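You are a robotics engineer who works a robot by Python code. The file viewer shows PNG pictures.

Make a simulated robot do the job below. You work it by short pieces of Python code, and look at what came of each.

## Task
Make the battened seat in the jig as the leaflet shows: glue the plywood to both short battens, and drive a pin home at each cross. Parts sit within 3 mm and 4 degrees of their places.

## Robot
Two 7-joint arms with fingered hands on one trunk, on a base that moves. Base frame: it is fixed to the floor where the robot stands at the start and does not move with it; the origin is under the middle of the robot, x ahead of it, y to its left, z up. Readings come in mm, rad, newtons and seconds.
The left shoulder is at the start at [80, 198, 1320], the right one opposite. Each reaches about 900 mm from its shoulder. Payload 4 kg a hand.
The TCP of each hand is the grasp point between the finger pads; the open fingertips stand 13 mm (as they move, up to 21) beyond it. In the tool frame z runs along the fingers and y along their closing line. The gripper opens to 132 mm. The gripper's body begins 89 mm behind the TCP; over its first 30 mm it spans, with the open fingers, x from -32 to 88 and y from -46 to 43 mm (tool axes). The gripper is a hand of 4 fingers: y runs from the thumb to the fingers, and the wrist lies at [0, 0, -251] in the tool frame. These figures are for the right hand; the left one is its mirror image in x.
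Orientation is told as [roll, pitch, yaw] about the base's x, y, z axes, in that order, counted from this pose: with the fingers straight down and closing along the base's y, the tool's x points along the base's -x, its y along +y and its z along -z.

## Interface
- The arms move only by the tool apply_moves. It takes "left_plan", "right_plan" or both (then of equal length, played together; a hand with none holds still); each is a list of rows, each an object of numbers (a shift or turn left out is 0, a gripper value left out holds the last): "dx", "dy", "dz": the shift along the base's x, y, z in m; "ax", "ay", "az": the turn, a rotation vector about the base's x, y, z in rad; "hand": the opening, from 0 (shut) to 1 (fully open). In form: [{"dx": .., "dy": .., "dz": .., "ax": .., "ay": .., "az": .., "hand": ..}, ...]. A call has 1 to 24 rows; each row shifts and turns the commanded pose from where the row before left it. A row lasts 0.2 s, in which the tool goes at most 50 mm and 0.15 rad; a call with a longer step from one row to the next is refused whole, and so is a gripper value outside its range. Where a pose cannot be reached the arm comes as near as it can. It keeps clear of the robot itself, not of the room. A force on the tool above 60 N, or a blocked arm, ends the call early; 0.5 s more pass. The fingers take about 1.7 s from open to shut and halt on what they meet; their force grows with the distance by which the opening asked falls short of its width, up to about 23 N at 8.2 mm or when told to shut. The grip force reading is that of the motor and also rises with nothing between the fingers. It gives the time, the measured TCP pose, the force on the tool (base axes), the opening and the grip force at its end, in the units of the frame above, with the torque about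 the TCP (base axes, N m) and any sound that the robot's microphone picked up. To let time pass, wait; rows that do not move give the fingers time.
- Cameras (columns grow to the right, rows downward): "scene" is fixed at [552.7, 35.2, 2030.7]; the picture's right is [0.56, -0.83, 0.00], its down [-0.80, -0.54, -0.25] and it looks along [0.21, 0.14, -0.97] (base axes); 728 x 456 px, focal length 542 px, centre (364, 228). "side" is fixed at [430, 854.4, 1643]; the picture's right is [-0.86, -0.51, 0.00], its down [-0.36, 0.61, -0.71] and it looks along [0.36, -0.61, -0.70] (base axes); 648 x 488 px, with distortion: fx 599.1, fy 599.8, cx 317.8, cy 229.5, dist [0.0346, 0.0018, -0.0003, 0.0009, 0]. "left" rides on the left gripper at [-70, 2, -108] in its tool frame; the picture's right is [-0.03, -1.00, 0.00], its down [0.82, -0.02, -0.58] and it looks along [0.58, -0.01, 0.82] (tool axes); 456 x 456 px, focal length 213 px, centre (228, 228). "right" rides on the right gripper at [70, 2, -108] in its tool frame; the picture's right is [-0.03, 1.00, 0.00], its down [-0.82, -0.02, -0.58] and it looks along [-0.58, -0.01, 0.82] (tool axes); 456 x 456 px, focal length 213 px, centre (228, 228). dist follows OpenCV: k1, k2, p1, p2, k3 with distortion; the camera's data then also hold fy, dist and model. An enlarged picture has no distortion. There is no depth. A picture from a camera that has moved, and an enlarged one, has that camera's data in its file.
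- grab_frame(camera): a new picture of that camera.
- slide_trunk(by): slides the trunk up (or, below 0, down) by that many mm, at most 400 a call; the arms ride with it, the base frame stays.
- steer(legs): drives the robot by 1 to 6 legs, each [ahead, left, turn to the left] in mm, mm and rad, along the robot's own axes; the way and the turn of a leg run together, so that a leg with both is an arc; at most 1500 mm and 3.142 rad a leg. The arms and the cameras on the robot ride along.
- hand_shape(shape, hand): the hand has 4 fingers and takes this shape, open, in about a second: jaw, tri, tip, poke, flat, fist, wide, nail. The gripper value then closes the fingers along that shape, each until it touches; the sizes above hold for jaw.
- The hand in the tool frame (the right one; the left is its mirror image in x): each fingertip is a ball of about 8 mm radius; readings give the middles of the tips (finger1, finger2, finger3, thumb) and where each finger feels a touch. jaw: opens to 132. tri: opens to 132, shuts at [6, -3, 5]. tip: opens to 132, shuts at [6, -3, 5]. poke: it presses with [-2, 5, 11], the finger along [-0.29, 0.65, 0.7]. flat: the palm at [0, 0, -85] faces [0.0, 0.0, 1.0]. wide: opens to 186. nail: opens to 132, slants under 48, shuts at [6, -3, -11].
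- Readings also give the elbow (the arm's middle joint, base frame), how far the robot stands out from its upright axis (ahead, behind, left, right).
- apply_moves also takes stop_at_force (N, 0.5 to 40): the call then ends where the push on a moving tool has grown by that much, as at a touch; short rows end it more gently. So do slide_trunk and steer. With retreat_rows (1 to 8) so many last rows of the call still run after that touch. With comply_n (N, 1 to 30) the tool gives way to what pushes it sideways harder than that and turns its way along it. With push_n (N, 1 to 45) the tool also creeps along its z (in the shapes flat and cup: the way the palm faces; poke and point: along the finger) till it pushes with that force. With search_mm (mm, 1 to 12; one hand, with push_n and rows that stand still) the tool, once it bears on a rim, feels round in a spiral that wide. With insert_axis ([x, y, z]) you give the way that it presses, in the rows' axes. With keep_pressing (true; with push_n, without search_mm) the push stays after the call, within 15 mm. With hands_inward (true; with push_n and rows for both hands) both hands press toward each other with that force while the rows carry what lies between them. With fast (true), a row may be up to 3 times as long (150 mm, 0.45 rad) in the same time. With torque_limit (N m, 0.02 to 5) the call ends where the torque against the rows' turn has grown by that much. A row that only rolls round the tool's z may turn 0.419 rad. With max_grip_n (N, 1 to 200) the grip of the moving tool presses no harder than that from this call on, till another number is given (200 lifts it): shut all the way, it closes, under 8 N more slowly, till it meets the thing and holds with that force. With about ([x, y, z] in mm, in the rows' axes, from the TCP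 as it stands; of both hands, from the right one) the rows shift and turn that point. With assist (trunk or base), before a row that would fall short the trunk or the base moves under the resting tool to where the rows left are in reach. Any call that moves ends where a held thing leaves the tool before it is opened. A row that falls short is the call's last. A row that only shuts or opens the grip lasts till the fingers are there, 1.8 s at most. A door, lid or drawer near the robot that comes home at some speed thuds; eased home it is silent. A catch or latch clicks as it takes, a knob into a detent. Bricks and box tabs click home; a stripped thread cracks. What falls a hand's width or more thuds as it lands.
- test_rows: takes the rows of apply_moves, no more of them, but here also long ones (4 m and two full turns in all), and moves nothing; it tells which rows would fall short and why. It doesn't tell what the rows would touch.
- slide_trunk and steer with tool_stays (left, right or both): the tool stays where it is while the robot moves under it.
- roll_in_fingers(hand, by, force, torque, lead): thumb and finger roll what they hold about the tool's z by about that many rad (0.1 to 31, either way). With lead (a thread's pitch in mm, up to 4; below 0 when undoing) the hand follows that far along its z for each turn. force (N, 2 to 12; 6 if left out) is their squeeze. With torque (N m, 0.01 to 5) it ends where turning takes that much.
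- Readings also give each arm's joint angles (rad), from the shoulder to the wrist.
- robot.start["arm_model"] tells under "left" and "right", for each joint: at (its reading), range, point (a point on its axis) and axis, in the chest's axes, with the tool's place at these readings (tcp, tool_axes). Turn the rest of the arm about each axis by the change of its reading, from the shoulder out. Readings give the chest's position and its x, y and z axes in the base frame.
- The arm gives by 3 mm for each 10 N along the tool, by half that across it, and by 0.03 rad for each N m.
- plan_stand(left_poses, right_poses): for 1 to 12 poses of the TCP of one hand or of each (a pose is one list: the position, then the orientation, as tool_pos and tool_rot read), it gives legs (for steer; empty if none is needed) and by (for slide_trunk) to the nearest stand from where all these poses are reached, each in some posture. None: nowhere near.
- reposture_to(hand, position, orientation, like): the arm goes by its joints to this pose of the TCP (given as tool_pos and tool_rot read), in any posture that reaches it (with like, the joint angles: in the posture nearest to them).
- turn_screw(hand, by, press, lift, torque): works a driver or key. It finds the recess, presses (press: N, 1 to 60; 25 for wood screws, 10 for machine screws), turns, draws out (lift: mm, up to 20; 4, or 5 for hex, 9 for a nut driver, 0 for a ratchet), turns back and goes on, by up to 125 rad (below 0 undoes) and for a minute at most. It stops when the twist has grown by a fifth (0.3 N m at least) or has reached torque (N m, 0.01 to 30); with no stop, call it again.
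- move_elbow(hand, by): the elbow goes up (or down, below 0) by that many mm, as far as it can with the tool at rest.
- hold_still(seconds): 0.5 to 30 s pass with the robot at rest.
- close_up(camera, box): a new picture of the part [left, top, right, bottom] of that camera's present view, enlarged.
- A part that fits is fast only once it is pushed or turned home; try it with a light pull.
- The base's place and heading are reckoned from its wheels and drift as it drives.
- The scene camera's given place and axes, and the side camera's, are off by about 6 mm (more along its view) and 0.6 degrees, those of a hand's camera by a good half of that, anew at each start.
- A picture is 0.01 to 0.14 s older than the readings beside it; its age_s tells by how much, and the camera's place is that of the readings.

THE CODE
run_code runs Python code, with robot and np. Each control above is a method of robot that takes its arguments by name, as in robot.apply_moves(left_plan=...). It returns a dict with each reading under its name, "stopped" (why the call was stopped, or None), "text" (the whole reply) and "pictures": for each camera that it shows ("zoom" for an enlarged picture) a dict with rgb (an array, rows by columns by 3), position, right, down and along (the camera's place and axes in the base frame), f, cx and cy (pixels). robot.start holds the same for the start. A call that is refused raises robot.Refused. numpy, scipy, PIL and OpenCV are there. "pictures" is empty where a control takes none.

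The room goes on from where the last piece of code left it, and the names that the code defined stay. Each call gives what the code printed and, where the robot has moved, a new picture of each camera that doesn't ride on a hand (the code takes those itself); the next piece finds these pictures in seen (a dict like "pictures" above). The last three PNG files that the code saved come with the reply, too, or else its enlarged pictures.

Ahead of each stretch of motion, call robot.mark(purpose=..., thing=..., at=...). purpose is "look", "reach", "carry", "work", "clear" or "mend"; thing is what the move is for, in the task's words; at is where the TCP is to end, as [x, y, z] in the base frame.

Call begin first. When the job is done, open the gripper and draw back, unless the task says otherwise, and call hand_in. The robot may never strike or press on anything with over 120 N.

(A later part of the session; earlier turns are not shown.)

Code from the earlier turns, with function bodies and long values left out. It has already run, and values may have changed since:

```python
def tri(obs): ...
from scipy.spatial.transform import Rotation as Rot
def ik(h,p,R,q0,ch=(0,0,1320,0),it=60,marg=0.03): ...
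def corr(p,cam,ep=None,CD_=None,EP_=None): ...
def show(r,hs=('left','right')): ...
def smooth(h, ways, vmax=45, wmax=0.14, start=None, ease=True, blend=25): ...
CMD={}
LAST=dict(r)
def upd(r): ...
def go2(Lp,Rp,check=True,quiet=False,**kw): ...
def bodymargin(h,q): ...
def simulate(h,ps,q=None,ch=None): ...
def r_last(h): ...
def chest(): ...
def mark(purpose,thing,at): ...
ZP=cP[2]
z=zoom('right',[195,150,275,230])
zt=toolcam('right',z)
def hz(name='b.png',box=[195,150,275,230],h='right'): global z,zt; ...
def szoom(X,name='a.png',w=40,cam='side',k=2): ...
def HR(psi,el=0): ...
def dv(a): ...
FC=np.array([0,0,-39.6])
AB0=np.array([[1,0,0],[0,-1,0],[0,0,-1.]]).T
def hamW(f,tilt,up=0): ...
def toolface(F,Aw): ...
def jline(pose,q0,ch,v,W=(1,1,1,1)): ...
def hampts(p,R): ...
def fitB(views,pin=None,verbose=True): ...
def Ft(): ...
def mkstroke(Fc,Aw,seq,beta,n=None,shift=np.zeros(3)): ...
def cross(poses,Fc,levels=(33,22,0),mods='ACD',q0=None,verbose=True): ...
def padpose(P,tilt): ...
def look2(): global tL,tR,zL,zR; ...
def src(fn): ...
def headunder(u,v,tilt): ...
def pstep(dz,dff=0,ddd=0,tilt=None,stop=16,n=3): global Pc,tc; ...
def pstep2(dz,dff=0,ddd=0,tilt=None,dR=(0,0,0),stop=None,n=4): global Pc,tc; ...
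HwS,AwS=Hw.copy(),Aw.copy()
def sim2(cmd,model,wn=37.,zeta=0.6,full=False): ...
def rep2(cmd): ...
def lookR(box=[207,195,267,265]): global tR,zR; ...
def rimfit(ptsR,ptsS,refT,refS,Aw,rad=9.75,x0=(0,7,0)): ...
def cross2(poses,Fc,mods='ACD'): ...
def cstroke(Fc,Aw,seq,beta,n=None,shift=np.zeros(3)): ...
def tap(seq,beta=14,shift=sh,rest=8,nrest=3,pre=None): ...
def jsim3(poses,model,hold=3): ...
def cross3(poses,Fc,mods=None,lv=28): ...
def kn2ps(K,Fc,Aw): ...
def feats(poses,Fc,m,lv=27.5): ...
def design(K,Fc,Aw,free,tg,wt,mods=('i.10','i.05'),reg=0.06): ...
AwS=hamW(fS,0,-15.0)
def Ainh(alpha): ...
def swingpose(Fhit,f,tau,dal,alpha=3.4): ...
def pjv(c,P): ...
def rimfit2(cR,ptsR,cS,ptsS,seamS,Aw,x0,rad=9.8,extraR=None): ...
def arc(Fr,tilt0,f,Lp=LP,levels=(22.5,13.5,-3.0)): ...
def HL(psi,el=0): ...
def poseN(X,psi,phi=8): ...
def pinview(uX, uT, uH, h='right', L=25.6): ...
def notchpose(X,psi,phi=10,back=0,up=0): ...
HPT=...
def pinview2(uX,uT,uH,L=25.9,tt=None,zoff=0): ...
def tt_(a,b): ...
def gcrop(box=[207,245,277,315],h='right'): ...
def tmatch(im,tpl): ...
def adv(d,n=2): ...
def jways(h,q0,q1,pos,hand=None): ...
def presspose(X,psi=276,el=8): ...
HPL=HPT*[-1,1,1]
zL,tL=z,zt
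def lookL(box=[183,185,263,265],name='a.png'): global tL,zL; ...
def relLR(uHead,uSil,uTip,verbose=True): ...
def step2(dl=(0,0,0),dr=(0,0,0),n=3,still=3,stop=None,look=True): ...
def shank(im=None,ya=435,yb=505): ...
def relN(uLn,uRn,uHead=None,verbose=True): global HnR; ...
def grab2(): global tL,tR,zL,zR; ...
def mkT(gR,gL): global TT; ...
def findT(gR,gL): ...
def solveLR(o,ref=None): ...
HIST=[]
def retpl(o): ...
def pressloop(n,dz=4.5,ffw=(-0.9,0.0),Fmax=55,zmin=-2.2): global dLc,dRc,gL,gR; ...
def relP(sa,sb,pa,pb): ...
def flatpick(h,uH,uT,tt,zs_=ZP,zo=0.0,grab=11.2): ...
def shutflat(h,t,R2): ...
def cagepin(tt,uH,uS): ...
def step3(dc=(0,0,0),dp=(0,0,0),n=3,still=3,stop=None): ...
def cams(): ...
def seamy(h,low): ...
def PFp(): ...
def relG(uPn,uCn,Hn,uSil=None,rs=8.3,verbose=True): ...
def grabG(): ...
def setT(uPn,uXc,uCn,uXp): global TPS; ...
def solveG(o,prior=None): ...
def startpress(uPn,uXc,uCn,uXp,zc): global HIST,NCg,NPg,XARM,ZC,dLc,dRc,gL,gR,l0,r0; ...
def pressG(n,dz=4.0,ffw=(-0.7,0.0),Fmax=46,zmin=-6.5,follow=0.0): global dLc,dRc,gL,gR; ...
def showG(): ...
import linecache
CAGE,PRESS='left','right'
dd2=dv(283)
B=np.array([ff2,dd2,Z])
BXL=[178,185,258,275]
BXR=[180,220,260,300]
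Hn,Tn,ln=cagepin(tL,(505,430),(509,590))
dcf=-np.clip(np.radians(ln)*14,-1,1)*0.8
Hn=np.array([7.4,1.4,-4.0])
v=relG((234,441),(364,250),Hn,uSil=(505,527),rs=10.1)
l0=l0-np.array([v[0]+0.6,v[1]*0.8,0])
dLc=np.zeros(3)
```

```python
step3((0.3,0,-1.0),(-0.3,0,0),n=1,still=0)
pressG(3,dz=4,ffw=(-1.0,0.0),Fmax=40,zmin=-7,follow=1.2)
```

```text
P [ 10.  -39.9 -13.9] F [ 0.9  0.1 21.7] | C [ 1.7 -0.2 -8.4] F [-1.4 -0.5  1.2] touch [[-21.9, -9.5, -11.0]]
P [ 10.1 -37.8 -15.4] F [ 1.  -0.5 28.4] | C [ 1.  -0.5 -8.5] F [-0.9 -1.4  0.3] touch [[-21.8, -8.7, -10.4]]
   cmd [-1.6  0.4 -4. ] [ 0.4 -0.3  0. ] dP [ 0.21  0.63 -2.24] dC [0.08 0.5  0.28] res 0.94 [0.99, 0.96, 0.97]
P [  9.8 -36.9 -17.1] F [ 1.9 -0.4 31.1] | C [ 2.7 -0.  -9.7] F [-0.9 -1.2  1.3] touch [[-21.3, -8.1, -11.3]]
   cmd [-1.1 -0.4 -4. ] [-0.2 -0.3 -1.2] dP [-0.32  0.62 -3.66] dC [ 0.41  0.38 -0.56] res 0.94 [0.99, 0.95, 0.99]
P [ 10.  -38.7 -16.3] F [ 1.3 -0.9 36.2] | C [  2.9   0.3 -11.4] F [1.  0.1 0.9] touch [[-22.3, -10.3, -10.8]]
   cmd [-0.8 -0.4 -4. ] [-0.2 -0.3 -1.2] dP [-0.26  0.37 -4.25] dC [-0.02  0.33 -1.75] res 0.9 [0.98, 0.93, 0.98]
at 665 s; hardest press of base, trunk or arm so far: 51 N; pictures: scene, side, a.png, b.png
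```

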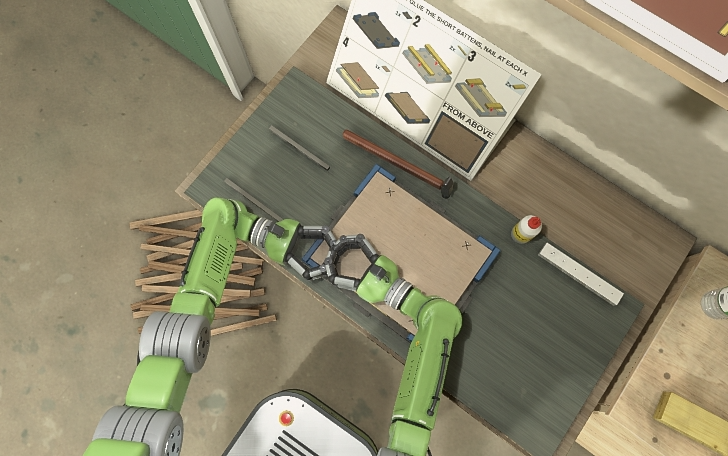

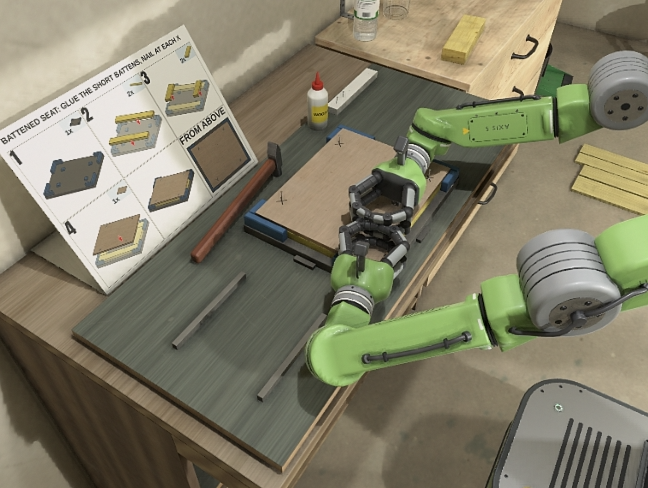

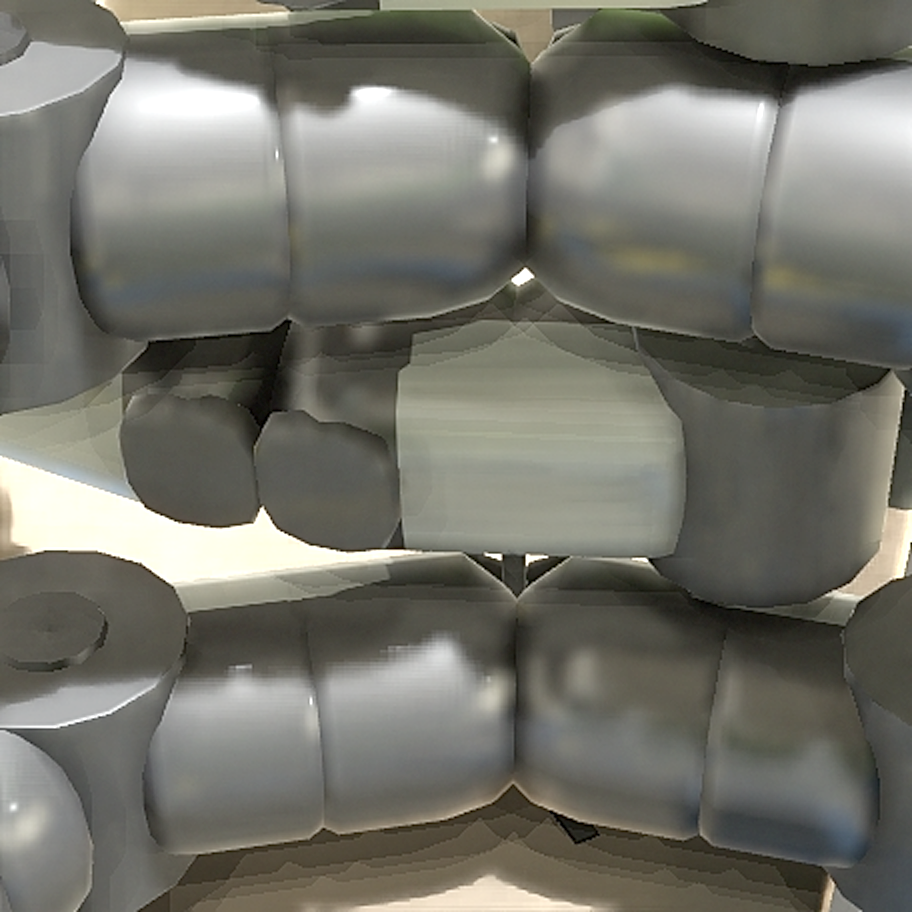

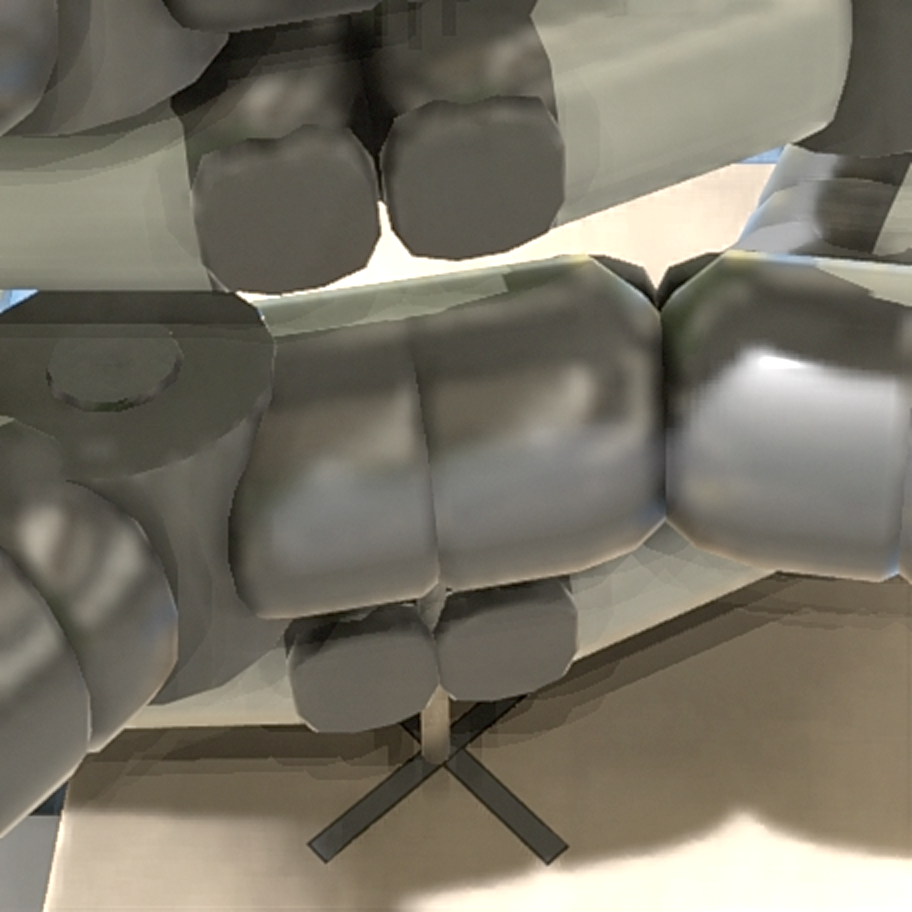

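```python
pressG(3,dz=4,ffw=(-0.9,-0.1),Fmax=49.5,zmin=-8,follow=0.6)
print(np.sum([h[0] for h in HIST],0),np.sum([h[1] for h in HIST],0))
```

```text
P [  9.9 -39.  -16.8] F [ 1.3 -1.1 42.5] | C [  2.7   0.1 -11.8] F [ 1.2  0.6 -0.4] touch [[-21.5, -9.9, -12.5]]
   cmd [-0.7 -0.4 -4. ] [ 0.2  0.  -0.6] dP [-0.22 -0.1  -4.81] dC [-0.16  0.32 -2.03] res 0.92 [0.98, 0.96, 0.98]
P [  9.8 -37.8 -18. ] F [ 0.5 -1.3 48.2] | C [  1.1  -0.6 -12.3] F [ 2.4  1.4 -1.8] touch [[-21.5, -11.1, -11.5]]
   cmd [-0.7 -0.  -4. ] [ 0.3  0.1 -0.6] dP [ 0.46  0.26 -5.57] dC [-0.46  0.21 -2.38] res 0.92 [0.99, 0.92, 0.98]
P [ 10.5 -39.  -18.7] F [ 2.6 -1.5 50. ] | C [  2.9  -0.3 -13.8] F [-0.4  0.3  0.5] touch [[-21.9, -9.9, -12.3]]
   cmd [-0.8 -0.2 -2.3] [ 0.5  0.3 -0.6] dP [-0.36 -0.43 -6.44] dC [ 0.17  0.28 -3.43] res 1.02 [0.98, 0.9, 0.8]
[ -8.5372203   -0.60091066 -32.76666667] [ 1.21450838 -0.44890035 -4.2       ]
at 669 s; hardest press of base, trunk or arm so far: 51 N; pictures: scene, side, a.png, b.png
```

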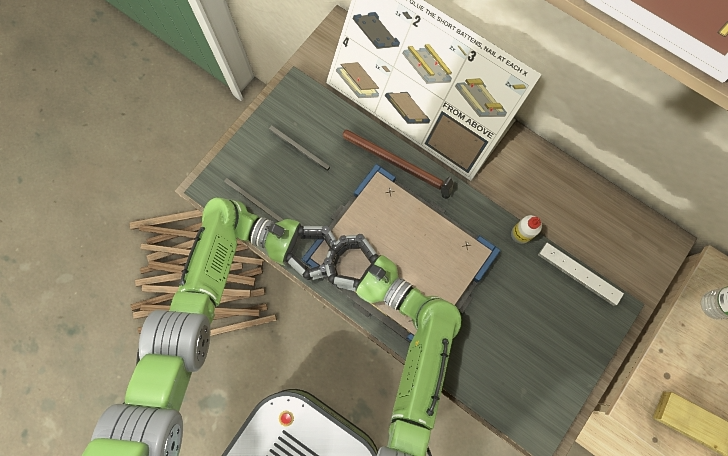

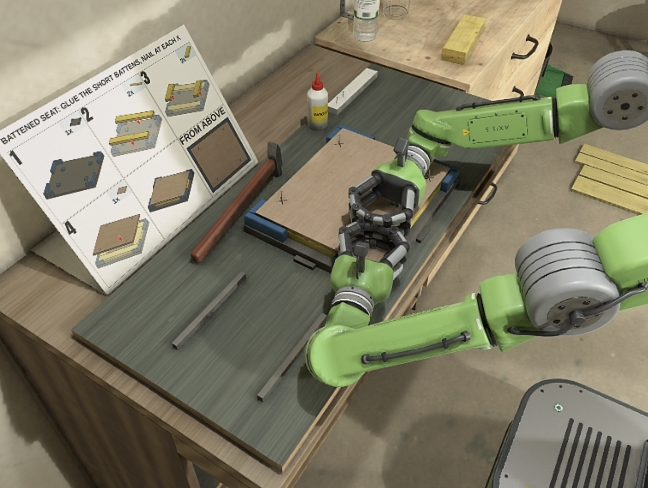

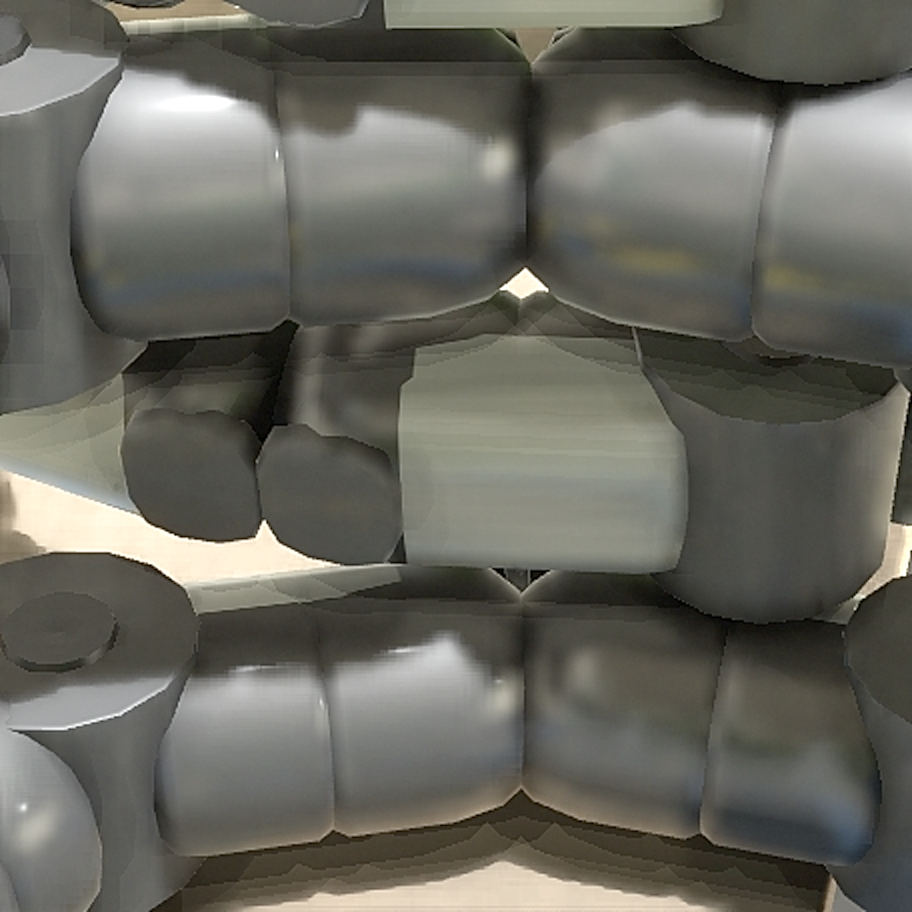

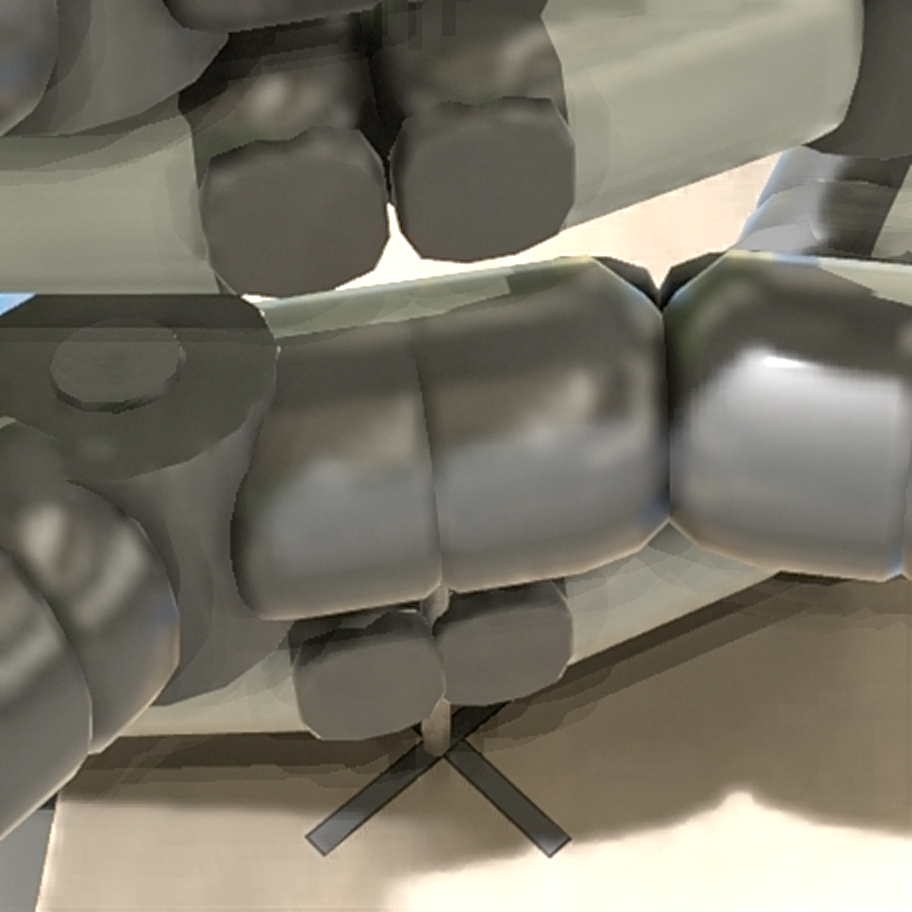

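```python
pl,Rl=CMD['left'];pr_,Rr=CMD['right']
un=np.array([8.8,0.5,28.6])@B
Rp=[(pr_,Rr,0.0)]*2+[(pr_+un*u,Rr,0.0) for u in(.15,.4,.65,.85,1)]+[(pr_+un-d*dv(90)+[0,0,h],Rr,0.0) for d,h in((4,.5),(14,2.5),(27,8),(38,16),(43,21))]
Lp=[(pl+[0,0,1],Rl,0.05)]*2+[(pl+[0,0,1.5],Rl,0.05) for u in(.2,.4,.6,.8,1)]+[(pl+[0,0,2+h]-d*dd2,Rl,0.05) for d,h in((3,0),(9,1),(16,2),(20,3),(21,3))]
mark('clear','pin',Rp[-1][0])
r=go2(Lp,Rp,check=False)
lookL([188,175,258,255],'a.png')
```

```text
t 671.9 stopped: None
  left [698.0, 222.7, 943.5] [-62.  -89.8 -14.8] F [0.2, 0.1, -0.1] T [0.01, 0.01, 0.0] gap 7.4 grip 0.0 q [0.539, 0.412, 0.471, 0.239, 2.306, -2.354, 0.41]
  right [709.6, 177.6, 978.8] [ -1.3  81.8 -91.4] F [0.7, 0.1, 0.6] T [0.02, -0.03, 0.02] gap 0.0 grip 11.2 q [-0.209, 0.223, 0.719, 0.433, 1.943, -1.588, 0.304]
  >> left joints allow a turn about the tool's z of: [3.491, -2.618] | right joints allow a turn about the tool's z of: [2.793, -3.491] | hardest press of base, trunk or arm so far: 51 N | stops so far: 2
   left read-cmd [ 3.   1.1 -3.1] meanF None touch None
   right read-cmd [ 2.4 -1.5 -0.5] meanF None touch None
at 672 s; hardest press of base, trunk or arm so far: 51 N; pictures: scene, side, a.png
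```

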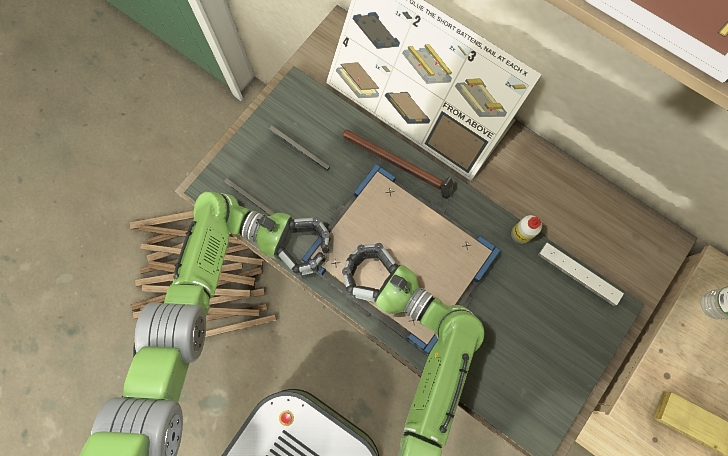

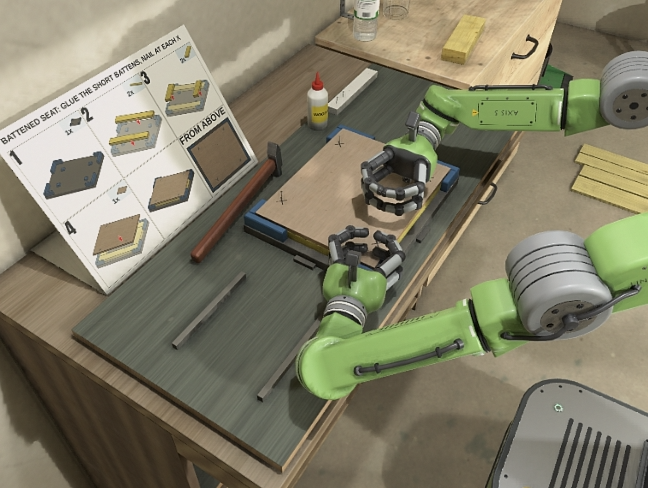

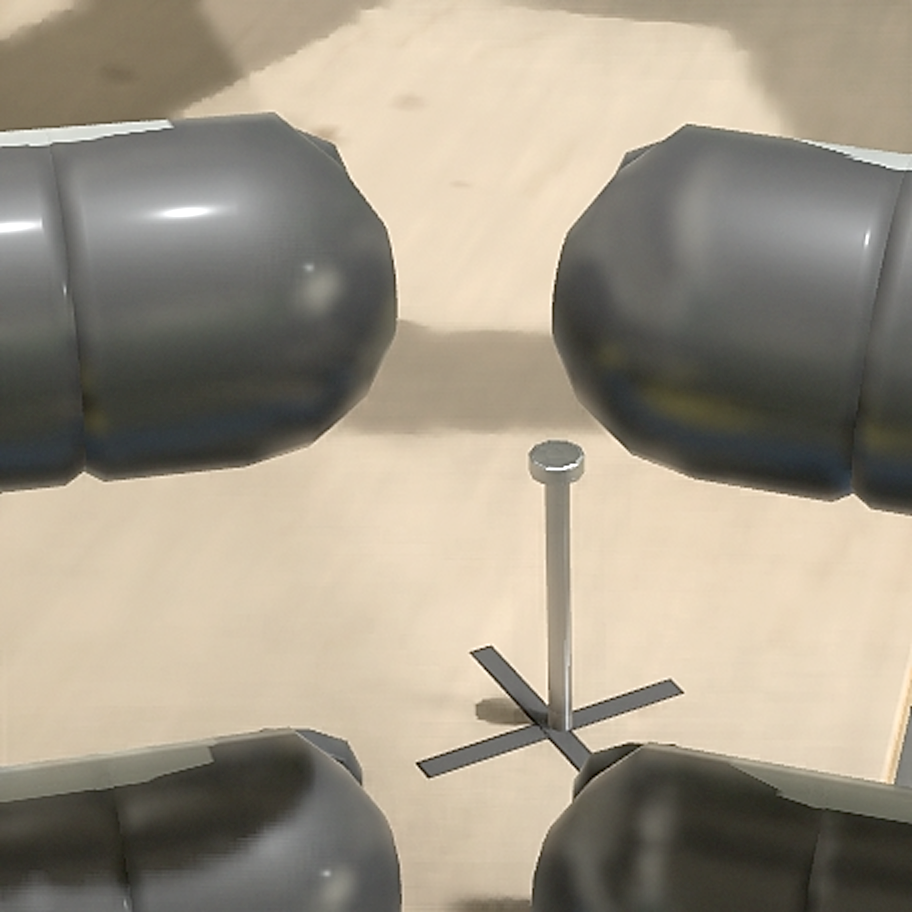

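```python
XP={'FL':np.array([887.2,194.4,ZP]),'FR':np.array([879.2,-5.0,ZP]),'NL':np.array([692.5,202.0,ZP]),'NR':np.array([684.5,2.5,ZP])}
def hand_for(F,f,L=180,up=-4,alpha=0):
    Aw=hamW(f,0,up);R=Aw@Ainh(alpha).T;G=F-Aw@(FC+[L,0,0]);return G-R@np.array([0,0,4.8]),R
print(chest())
for zc in(1335,1440):
  ch_=(329.5,15,zc,0.5);print('chest z',zc)
  for k,X in XP.items():
    for f in(255,270,290,310):
        out=[]
        q=np.array([0.19,0.6,0.45,0.6,0.8,-2.07,-2.63])
        for dz in(10,-60,130):
            p,R=hand_for(X+[0,0,dz],f);q1,e1,e2=ik('left',p,R,q,ch_,it=80);out.append((q1,e1+100*e2))
            if dz==10: q=q1
        print(k,f,out[0][0].round(2),'err',[round(o[1],1) for o in out],'body',[round(bodymargin('left',o[0])) for o in out],'q6',[round(o[0][5],2) for o in out])
```

```text
(np.float64(150.70359711224182), np.float64(15.941348204111412), np.float64(1342.0000000000002), np.float64(0.6057874209350944))
chest z 1335
FL 255 [ 0.31  0.56  0.62  0.65  0.96 -2.38 -2.81] err [np.float64(0.0), np.float64(0.0), np.float64(0.0)] body [194, 200, 205] q6 [np.float64(-2.38), np.float64(-2.14), np.float64(-2.74)]
FL 270 [ 0.35  0.29  0.87  0.75  1.05 -2.5  -2.5 ] err [np.float64(0.0), np.float64(0.0), np.float64(0.0)] body [153, 158, 165] q6 [np.float64(-2.5), np.float64(-2.27), np.float64(-2.83)]
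FL 290 [ 0.38 -0.08  1.15  0.89  1.13 -2.59 -2.09] err [np.float64(0.0), np.float64(0.0), np.float64(6.2)] body [96, 104, 106] q6 [np.float64(-2.59), np.float64(-2.38), np.float64(-2.83)]
FL 310 [ 0.36 -0.44  1.38  1.05  1.13 -2.59 -1.73] err [np.float64(0.0), np.float64(0.0), np.float64(41.9)] body [41, 53, 45] q6 [np.float64(-2.59), np.float64(-2.38), np.float64(-2.83)]
FR 255 [-0.05  0.34  0.83  0.71  1.01 -2.44 -2.4 ] err [np.float64(0.0), np.float64(0.0), np.float64(0.0)] body [176, 180, 189] q6 [np.float64(-2.44), np.float64(-2.22), np.float64(-2.8)]
FR 270 [-0.04  0.06  1.07  0.81  1.08 -2.52 -2.08] err [np.float64(0.0), np.float64(0.0), np.float64(0.0)] body [130, 136, 142] q6 [np.float64(-2.52), np.float64(-2.3), np.float64(-2.83)]
FR 290 [-0.08 -0.3   1.32  0.96  1.09 -2.54 -1.68] err [np.float64(0.0), np.float64(0.0), np.float64(26.9)] body [69, 78, 80] q6 [np.float64(-2.54), np.float64(-2.33), np.float64(-2.83)]
FR 310 [-0.19 -0.6   1.48  1.1   1.03 -2.49 -1.27] err [np.float64(0.0), np.float64(0.0), np.float64(41.9)] body [20, 31, 24] q6 [np.float64(-2.49), np.float64(-2.28), np.float64(-2.83)]
NL 255 [ 0.49 -0.39  1.32  1.06  1.33 -2.83 -2.6 ] err [np.float64(0.0), np.float64(0.0), np.float64(59.1)] body [50, 70, 47] q6 [np.float64(-2.83), np.float64(-2.64), np.float64(-2.83)]
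NL 270 [ 0.57 -0.59  1.41  1.2   1.33 -2.83 -2.43] err [np.float64(0.0), np.float64(0.0), np.float64(64.9)] body [26, 47, 12] q6 [np.float64(-2.83), np.float64(-2.64), np.float64(-2.83)]
NL 290 [ 0.67 -0.89  1.46  1.44  1.28 -2.77 -2.23] err [np.float64(0.0), np.float64(0.0), np.float64(60.2)] body [2, 21, -15] q6 [np.float64(-2.77), np.float64(-2.57), np.float64(-2.83)]
NL 310 [ 0.72 -1.11  1.35  1.78  1.25 -2.72 -1.97] err [np.float64(0.0), np.float64(0.0), np.float64(81.4)] body [-9, 8, -12] q6 [np.float64(-2.72), np.float64(-2.52), np.float64(-2.83)]
NR 255 [-0.06 -0.66  1.44  1.23  1.25 -2.73 -2.15] err [np.float64(0.0), np.float64(0.0), np.float64(60.3)] body [16, 36, 2] q6 [np.float64(-2.73), np.float64(-2.53), np.float64(-2.83)]
NR 270 [-0.04 -0.92  1.49  1.43  1.19 -2.66 -1.96] err [np.float64(0.0), np.float64(0.0), np.float64(55.8)] body [-14, 6, -21] q6 [np.float64(-2.66), np.float64(-2.46), np.float64(-2.83)]
NR 290 [-0.11 -1.11  1.34  1.8   1.17 -2.64 -1.56] err [np.float64(0.0), np.float64(0.0), np.float64(72.8)] body [-12, -13, -9] q6 [np.float64(-2.64), np.float64(-2.43), np.float64(-2.83)]
NR 310 [-0.37 -1.11  1.05  2.13  1.19 -2.7  -0.92] err [np.float64(0.0), np.float64(0.0), np.float64(71.0)] body [25, 17, 29] q6 [np.float64(-2.7), np.float64(-2.44), np.float64(-2.83)]
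chest z 1440
FL 255 [ 0.31  0.77 -0.1   1.    0.79 -2.12 -2.97] err [np.float64(6.3), np.float64(50.1), np.float64(0.0)] body [222, 230, 220] q6 [np.float64(-2.12), np.float64(-2.05), np.float64(-2.7)]
FL 270 [ 0.35  0.33  0.57  0.79  0.79 -2.12 -2.77] err [np.float64(0.0), np.float64(0.0), np.float64(0.0)] body [159, 174, 153] q6 [np.float64(-2.12), np.float64(-1.84), np.float64(-2.56)]
FL 290 [ 0.38 -0.02  0.82  0.97  0.86 -2.21 -2.38] err [np.float64(0.0), np.float64(0.0), np.float64(0.0)] body [104, 117, 96] q6 [np.float64(-2.21), np.float64(-1.96), np.float64(-2.65)]
FL 310 [ 0.36 -0.35  1.    1.15  0.86 -2.22 -2.  ] err [np.float64(0.0), np.float64(0.0), np.float64(0.0)] body [55, 68, 42] q6 [np.float64(-2.22), np.float64(-1.98), np.float64(-2.66)]
FR 255 [-0.05  0.39  0.54  0.73  0.77 -2.07 -2.65] err [np.float64(0.0), np.float64(0.0), np.float64(0.0)] body [183, 200, 176] q6 [np.float64(-2.07), np.float64(-1.79), np.float64(-2.49)]
FR 270 [-0.04  0.1   0.75  0.88  0.82 -2.16 -2.34] err [np.float64(0.0), np.float64(0.0), np.float64(0.0)] body [137, 151, 131] q6 [np.float64(-2.16), np.float64(-1.9), np.float64(-2.59)]
FR 290 [-0.08 -0.23  0.96  1.05  0.84 -2.19 -1.94] err [np.float64(0.0), np.float64(0.0), np.float64(0.0)] body [80, 94, 70] q6 [np.float64(-2.19), np.float64(-1.94), np.float64(-2.62)]
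FR 310 [-0.19 -0.5   1.11  1.18  0.79 -2.15 -1.5 ] err [np.float64(0.0), np.float64(0.0), np.float64(0.0)] body [35, 49, 22] q6 [np.float64(-2.15), np.float64(-1.91), np.float64(-2.58)]
NL 255 [ 0.49 -0.26  0.87  1.23  0.97 -2.41 -2.97] err [np.float64(0.0), np.float64(15.6), np.float64(0.0)] body [67, 149, 45] q6 [np.float64(-2.41), np.float64(-2.38), np.float64(-2.83)]
NL 270 [ 0.57 -0.44  0.95  1.33  0.97 -2.4  -2.8 ] err [np.float64(0.0), np.float64(0.0), np.float64(0.0)] body [44, 60, 21] q6 [np.float64(-2.4), np.float64(-2.15), np.float64(-2.83)]
NL 290 [ 0.67 -0.69  1.    1.52  0.95 -2.35 -2.58] err [np.float64(0.0), np.float64(0.0), np.float64(0.0)] body [20, 33, -2] q6 [np.float64(-2.35), np.float64(-2.1), np.float64(-2.81)]
NL 310 [ 0.72 -0.95  1.    1.73  0.87 -2.24 -2.36] err [np.float64(0.0), np.float64(0.0), np.float64(1.8)] body [1, 12, -10] q6 [np.float64(-2.24), np.float64(-1.99), np.float64(-2.83)]
NR 255 [-0.06 -0.52  1.01  1.34  0.94 -2.33 -2.47] err [np.float64(0.0), np.float64(0.0), np.float64(0.0)] body [36, 52, 13] q6 [np.float64(-2.33), np.float64(-2.08), np.float64(-2.79)]
NR 270 [-0.04 -0.73  1.05  1.49  0.9  -2.28 -2.26] err [np.float64(0.0), np.float64(0.0), np.float64(0.0)] body [8, 23, -16] q6 [np.float64(-2.28), np.float64(-2.03), np.float64(-2.73)]
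NR 290 [-0.11 -1.    1.07  1.69  0.81 -2.14 -1.94] err [np.float64(0.0), np.float64(0.0), np.float64(0.0)] body [-13, -11, -12] q6 [np.float64(-2.14), np.float64(-1.91), np.float64(-2.75)]
NR 310 [-0.37 -1.11  0.92  1.92  0.73 -2.05 -1.39] err [np.float64(0.0), np.float64(0.0), np.float64(0.2)] body [25, 21, 26] q6 [np.float64(-2.05), np.float64(-1.82), np.float64(-2.83)]
at 672 s; hardest press of base, trunk or arm so far: 51 N; pictures: none, as the robot has not moved
```

```python
zs=szoom(np.array([963,225,900.]),'a.png',w=200,cam='scene');zs2=szoom(np.array([963,225,900.]),'b.png',w=200,cam='side')
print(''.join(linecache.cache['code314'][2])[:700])
```

```text
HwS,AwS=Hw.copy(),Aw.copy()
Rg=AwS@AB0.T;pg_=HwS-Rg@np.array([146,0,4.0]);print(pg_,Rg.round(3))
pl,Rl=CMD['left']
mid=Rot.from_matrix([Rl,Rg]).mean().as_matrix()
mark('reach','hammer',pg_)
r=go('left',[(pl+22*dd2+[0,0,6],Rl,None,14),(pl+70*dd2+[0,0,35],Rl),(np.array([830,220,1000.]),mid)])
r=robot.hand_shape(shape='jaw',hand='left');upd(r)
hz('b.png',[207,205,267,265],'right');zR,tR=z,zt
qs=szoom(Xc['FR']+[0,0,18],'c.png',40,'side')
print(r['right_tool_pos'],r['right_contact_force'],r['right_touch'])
at 672 s; hardest press of base, trunk or arm so far: 51 N; pictures: a.png, b.png
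```

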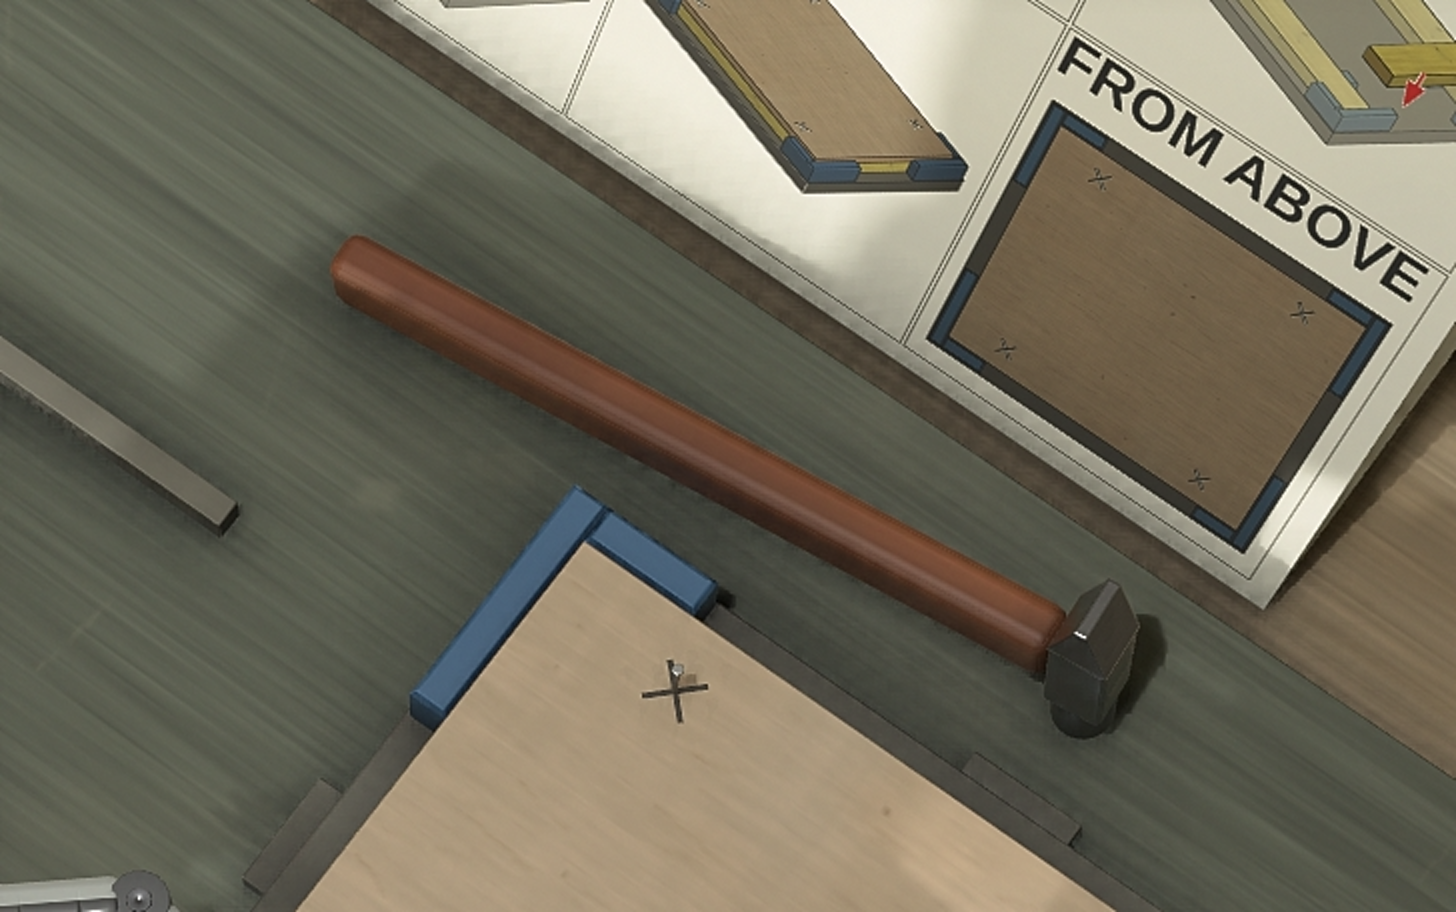

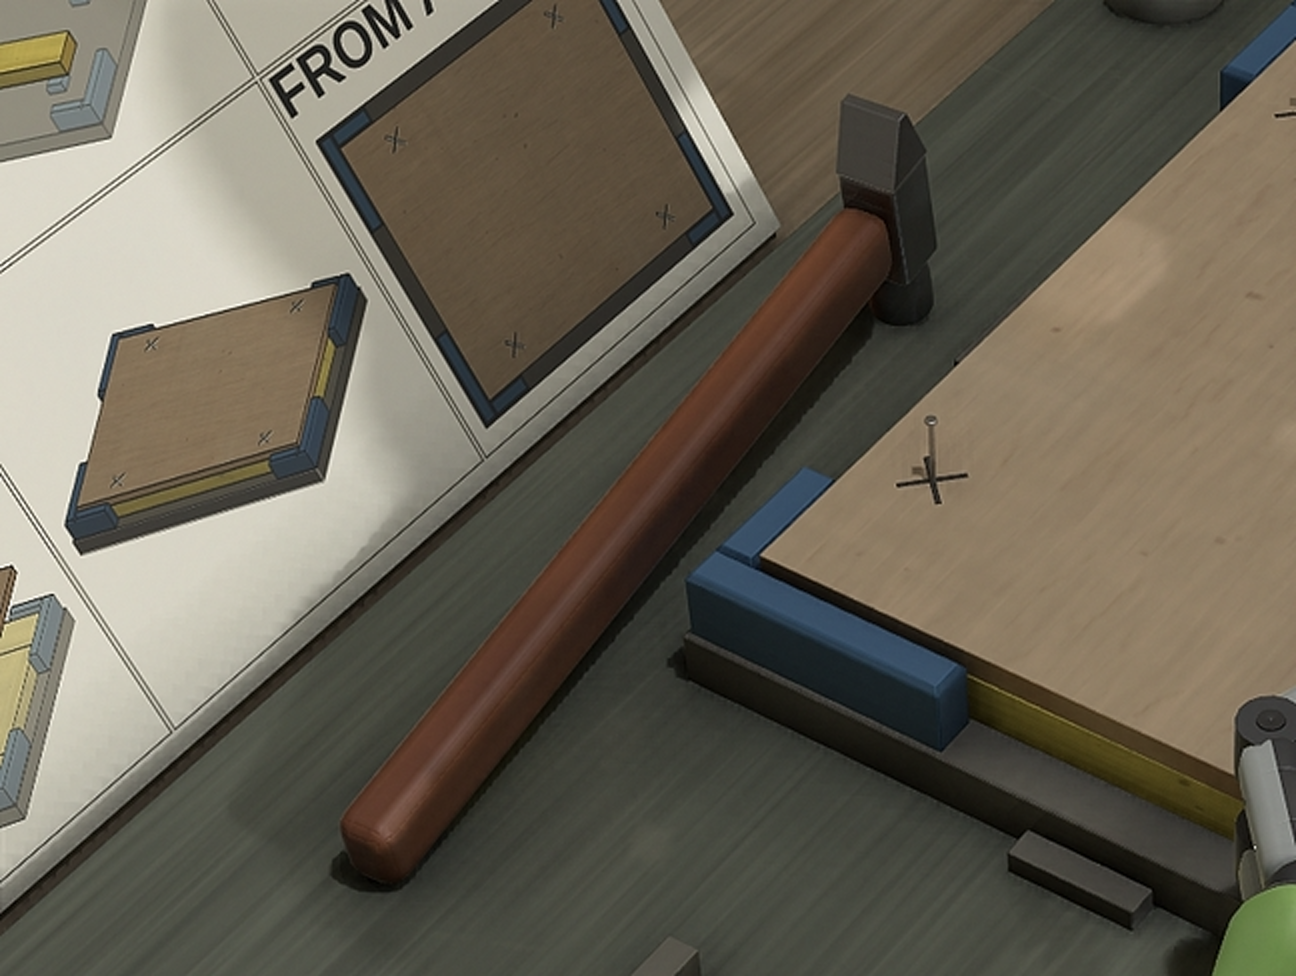

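```python
c1=corr(zs,'scene');c2=corr(zs2,'side')
T=lambda a,b:tri([(c1,a[0]/2,a[1]/2),(c2,b[0]/2,b[1]/2)])
pa,e1=T((1113,582),(849,96));pb,e2=T((1081,636),(905,113));tl,e3=T((343,264),(369,851));print(pa.round(1),pb.round(1),tl.round(1),e1,e2,e3,np.linalg.norm(pa-pb))
pe=(pa+pb)/2;d_=(pe-tl);print('heading',np.degrees(np.arctan2(d_[1],d_[0]))%360,'ridge',((pa-pb)/np.linalg.norm(pa-pb)).round(3))
print('FL pin',T((678,669),(931,420))[0].round(1),T((675,691),(932,480))[0].round(1))
print(AB0.round(3),HwS,AwS.round(3))
```

```text
[973.5 102.1 953.3] [954.4 101.1 953.6] [954.3 363.4 884. ] [0.4940996929527308, 0.4940996929530103] [0.2679322957386748, 0.2679322957384033] [0.01693829954923336, 0.016938299549336087] 19.13310137579394
heading 272.1169057970651 ridge [ 0.998  0.056 -0.016]
FL pin [885.9 194.2 936.2] [886.5 194.4 913.9]
[[ 1.  0.  0.]
 [ 0. -1.  0.]
 [ 0.  0. -1.]] [928.26312941 309.60797955 910.15016871] [[-0.37   0.924  0.099]
 [-0.892 -0.383  0.239]
 [ 0.259  0.     0.966]]
at 672 s; hardest press of base, trunk or arm so far: 51 N; pictures: none, as the robot has not moved
```

```python
fH=272.1;tH=5.6;AwS=hamW(fH,0,tH) if hamW(fH,0,tH)[2,0]>0 else hamW(fH,0,-tH);print(AwS.round(3))
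HwS=pe-43.5*AwS[:,2];print(HwS.round(1),(HwS-267*AwS[:,0]).round(1),'jig corner',T((578,487),(688,575))[0].round(1))
LG=198;Rg=AwS@Ainh(0).T;pg_=HwS-LG*AwS[:,0]-Rg@[0,0,4.8];print(pg_.round(1))
ch=chest();DRV=np.array([178,1.8,0]);pl,Rl=CMD['left'];pr_,Rr=CMD['right']
hov=pg_+[0,0,85]-DRV
q0=np.array(LAST['left_joint angles']);q1,e1,_=ik('left',hov,Rg,[0.19,0.6,0.45,0.6,0.8,-2.07,-2.63],ch);print(q1.round(2),e1)
for psi,el,pk in((60,25,(612,-135,965)),(50,25,(625,-135,965)),(70,20,(625,-135,965))):
    Rk=HR(psi,el);q,e1,_=ik('right',np.array(pk,float),Rk,[0.143,0,0.7,0.6,2.15,-1.77,0.24],ch);print(psi,q.round(2),round(e1,1),round(bodymargin('right',q)),(np.array(pk)-251*Rk[:,2]).round())
```

```text
[[ 0.036  0.999 -0.004]
 [-0.995  0.037  0.098]
 [ 0.098 -0.     0.995]]
[964.1  97.4 910.1] [954.4 362.9 884.1] jig corner [925.9 255.6 908.9]
[956.9 294.8 895.6]
[ 0.18  0.55  0.7   0.59  0.99 -2.37 -2.37] 0.0050722837043644985
60 [ 0.52 -0.74  1.25  1.11  1.76 -1.93  0.68] 0.0 7 [ 498. -332. 1071.]
50 [ 0.49 -0.85  1.26  1.21  1.62 -1.67  0.65] 0.0 -6 [ 479. -309. 1071.]
70 [ 0.52 -0.48  1.15  0.92  1.96 -2.14  0.7 ] 0.0 38 [ 544. -357. 1051.]
at 672 s; hardest press of base, trunk or arm so far: 51 N; pictures: none, as the robot has not moved
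```

```python
Rpk=HR(80,20);pkR=np.array([685,-135,975.])
Rp1=smooth('right',[(pr_+[-3,-40,22],Rr,0.0),(np.array([700,60,1015.]),HR(88,11),0.0)],vmax=35)
Lp1=smooth('left',[(pl+[0,8,25],Rl,0.08,18),(np.array([705,250,1005.]),HL(283,12),0.1)],vmax=25)
print(len(Lp1),len(Rp1),simulate('left',Lp1)[1].max(),simulate('right',Rp1)[1].max())
mark('reach','hammer',hov)
r=go2(Lp1,Rp1,quiet=True)
r=robot.hand_shape(shape='jaw',hand='left');upd(r)
q0=np.array(LAST['left_joint angles']);ch=chest();q1,e1,_=ik('left',hov,Rg,[0.19,0.6,0.45,0.6,0.8,-2.07,-2.63],ch)
p0=CMD['left'][0];pos=[p0+(hov-p0)*u+[0,0,18*np.sin(np.pi*u)] for u in np.arange(1,9)/8]
wL=jways('left',q0,q1,pos,0.3);wL[-1]=(hov,Rg,0.3);wL[0]=wL[0][:2]+(0.6,)
Lp=smooth('left',wL,vmax=40,wmax=.147);Ql,E,M=simulate('left',Lp);print(len(Lp),Ql[-1].round(2),E.max().round(1),M.min().round())
Rp=smooth('right',[(np.array([692,-50,1010.]),HR(84,16),0.0),(pkR,Rpk,0.0)],vmax=35);Qr,E,M=simulate('right',Rp);print(len(Rp),Qr[-1].round(2),E.max().round(1),M.min().round())
print([((p+HPL@R.T)[:,2].min().round()) for p,R,_ in Lp[::2]]);print([np.linalg.norm((a[0]+HPL@a[1].T)[:,None]-(Rp[min(i,len(Rp)-1)][0]+HPT@Rp[min(i,len(Rp)-1)][1].T)[None],axis=2).min().round() for i,a in enumerate(Lp)][::3])
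r=go2(Lp,Rp,max_grip_n=200)
```

```text
5 5 0.008878572379732769 0.01558206265510723
25 [ 0.18  0.85 -0.09  1.21  1.21 -2.64 -2.15] 0.0 146.0
7 [ 0.43 -0.04  1.01  0.54  1.99 -2.22  0.65] 0.0 97.0
[np.float64(990.0), np.float64(990.0), np.float64(991.0), np.float64(994.0), np.float64(997.0), np.float64(1001.0), np.float64(1005.0), np.float64(1004.0), np.float64(1002.0), np.float64(1000.0), np.float64(999.0), np.float64(993.0), np.float64(990.0)]
[np.float64(221.0), np.float64(322.0), np.float64(404.0), np.float64(403.0), np.float64(406.0), np.float64(408.0), np.float64(407.0), np.float64(412.0), np.float64(421.0)]
t 681.2 stopped: None
  left [781.5, 295.4, 978.9] [ 0.3  5.6 92.3] F [0.6, 1.1, -0.1] T [-0.01, -0.04, 0.0] gap 39.7 grip 0.1 q [0.18, 0.801, -0.005, 1.194, 1.229, -2.67, -2.122]
  right [689.4, -135.5, 975.5] [  -0.6   70.1 -100.7] F [0.0, 0.8, 1.2] T [0.0, 0.02, 0.01] gap 0.0 grip 23.2 q [0.435, -0.044, 1.012, 0.543, 2.0, -2.236, 0.654]
  >> left joints allow a turn about the tool's z of: [0.873, -5.585] | right joints allow a turn about the tool's z of: [2.443, -3.84] | hardest press of base, trunk or arm so far: 51 N | stops so far: 2
   left read-cmd [-0.5 -0.9 -1.7] meanF None touch None
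   right read-cmd [ 1.9 -4.   0.5] meanF None touch None
at 681 s; hardest press of base, trunk or arm so far: 51 N; pictures: scene, side
```

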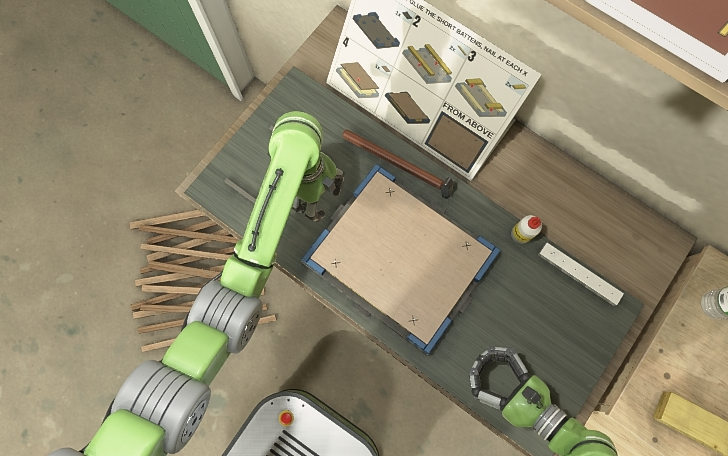

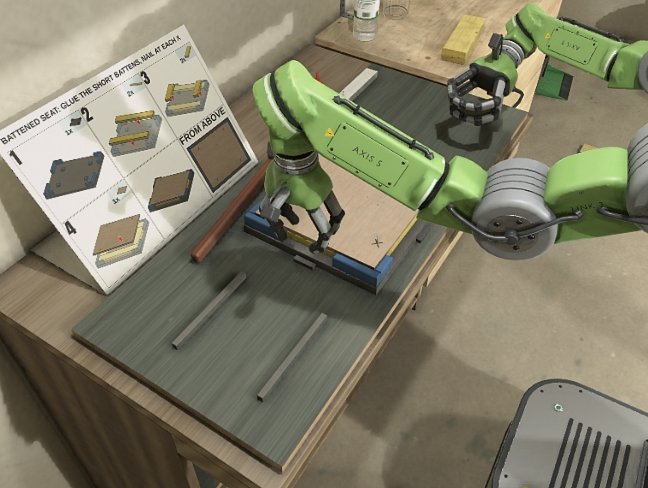

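```python
def drive(a,l=0,th=0,**kw):
    c0={h:(CMD[h][0].copy(),CMD[h][1].copy()) for h in CMD};rd0={h:r_last(h) for h in CMD};b0=np.array(LAST['robot x, y, heading'])
    r=robot.steer(legs=[[a,l,th]],**kw);upd(r);show(r);print(r['stopped'],r['robot x, y, heading'],r['chest position'],b0)
    b1=np.array(r['robot x, y, heading']);Zr=Rot.from_rotvec([0,0,b1[2]-b0[2]]).as_matrix()
    for h in CMD: CMD[h]=(r_last(h)[0]+(c0[h][0]-rd0[h][0]),Zr@c0[h][1]);print(h,CMD[h][0].round(1))
    return r
mark('reach','hammer',hov+DRV)
r=drive(182)
hz('a.png',[128,100,328,380],'left');zL,tL=z,zt
hz('b.png',[150,60,310,220],'right');zR,tR=z,zt
```

```text
t 683.6 stopped: None
  left [961.1, 298.1, 978.2] [ 0.4  5.6 92.3] F [0.0, -0.4, -0.7] T [0.02, 0.02, 0.03] gap 39.7 grip 0.0 q [0.18, 0.801, -0.003, 1.194, 1.232, -2.674, -2.121]
  right [870.2, -132.5, 973.8] [  -0.7   70.1 -100.7] F [0.1, 0.2, -0.7] T [-0.01, -0.01, -0.05] gap 0.0 grip 23.0 q [0.435, -0.045, 1.012, 0.543, 2.0, -2.236, 0.654]
  >> hardest press of base, trunk or arm so far: 51 N | stops so far: 2
None [329.0, 18.8, 0.009] [335.0, 18.9, 1348.7] [151.1    21.9     0.009]
left [958.5 295.9 979.9]
right [ 865.8 -131.7  973.3]
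at 684 s; hardest press of base, trunk or arm so far: 51 N; pictures: scene, side, a.png, b.png
```

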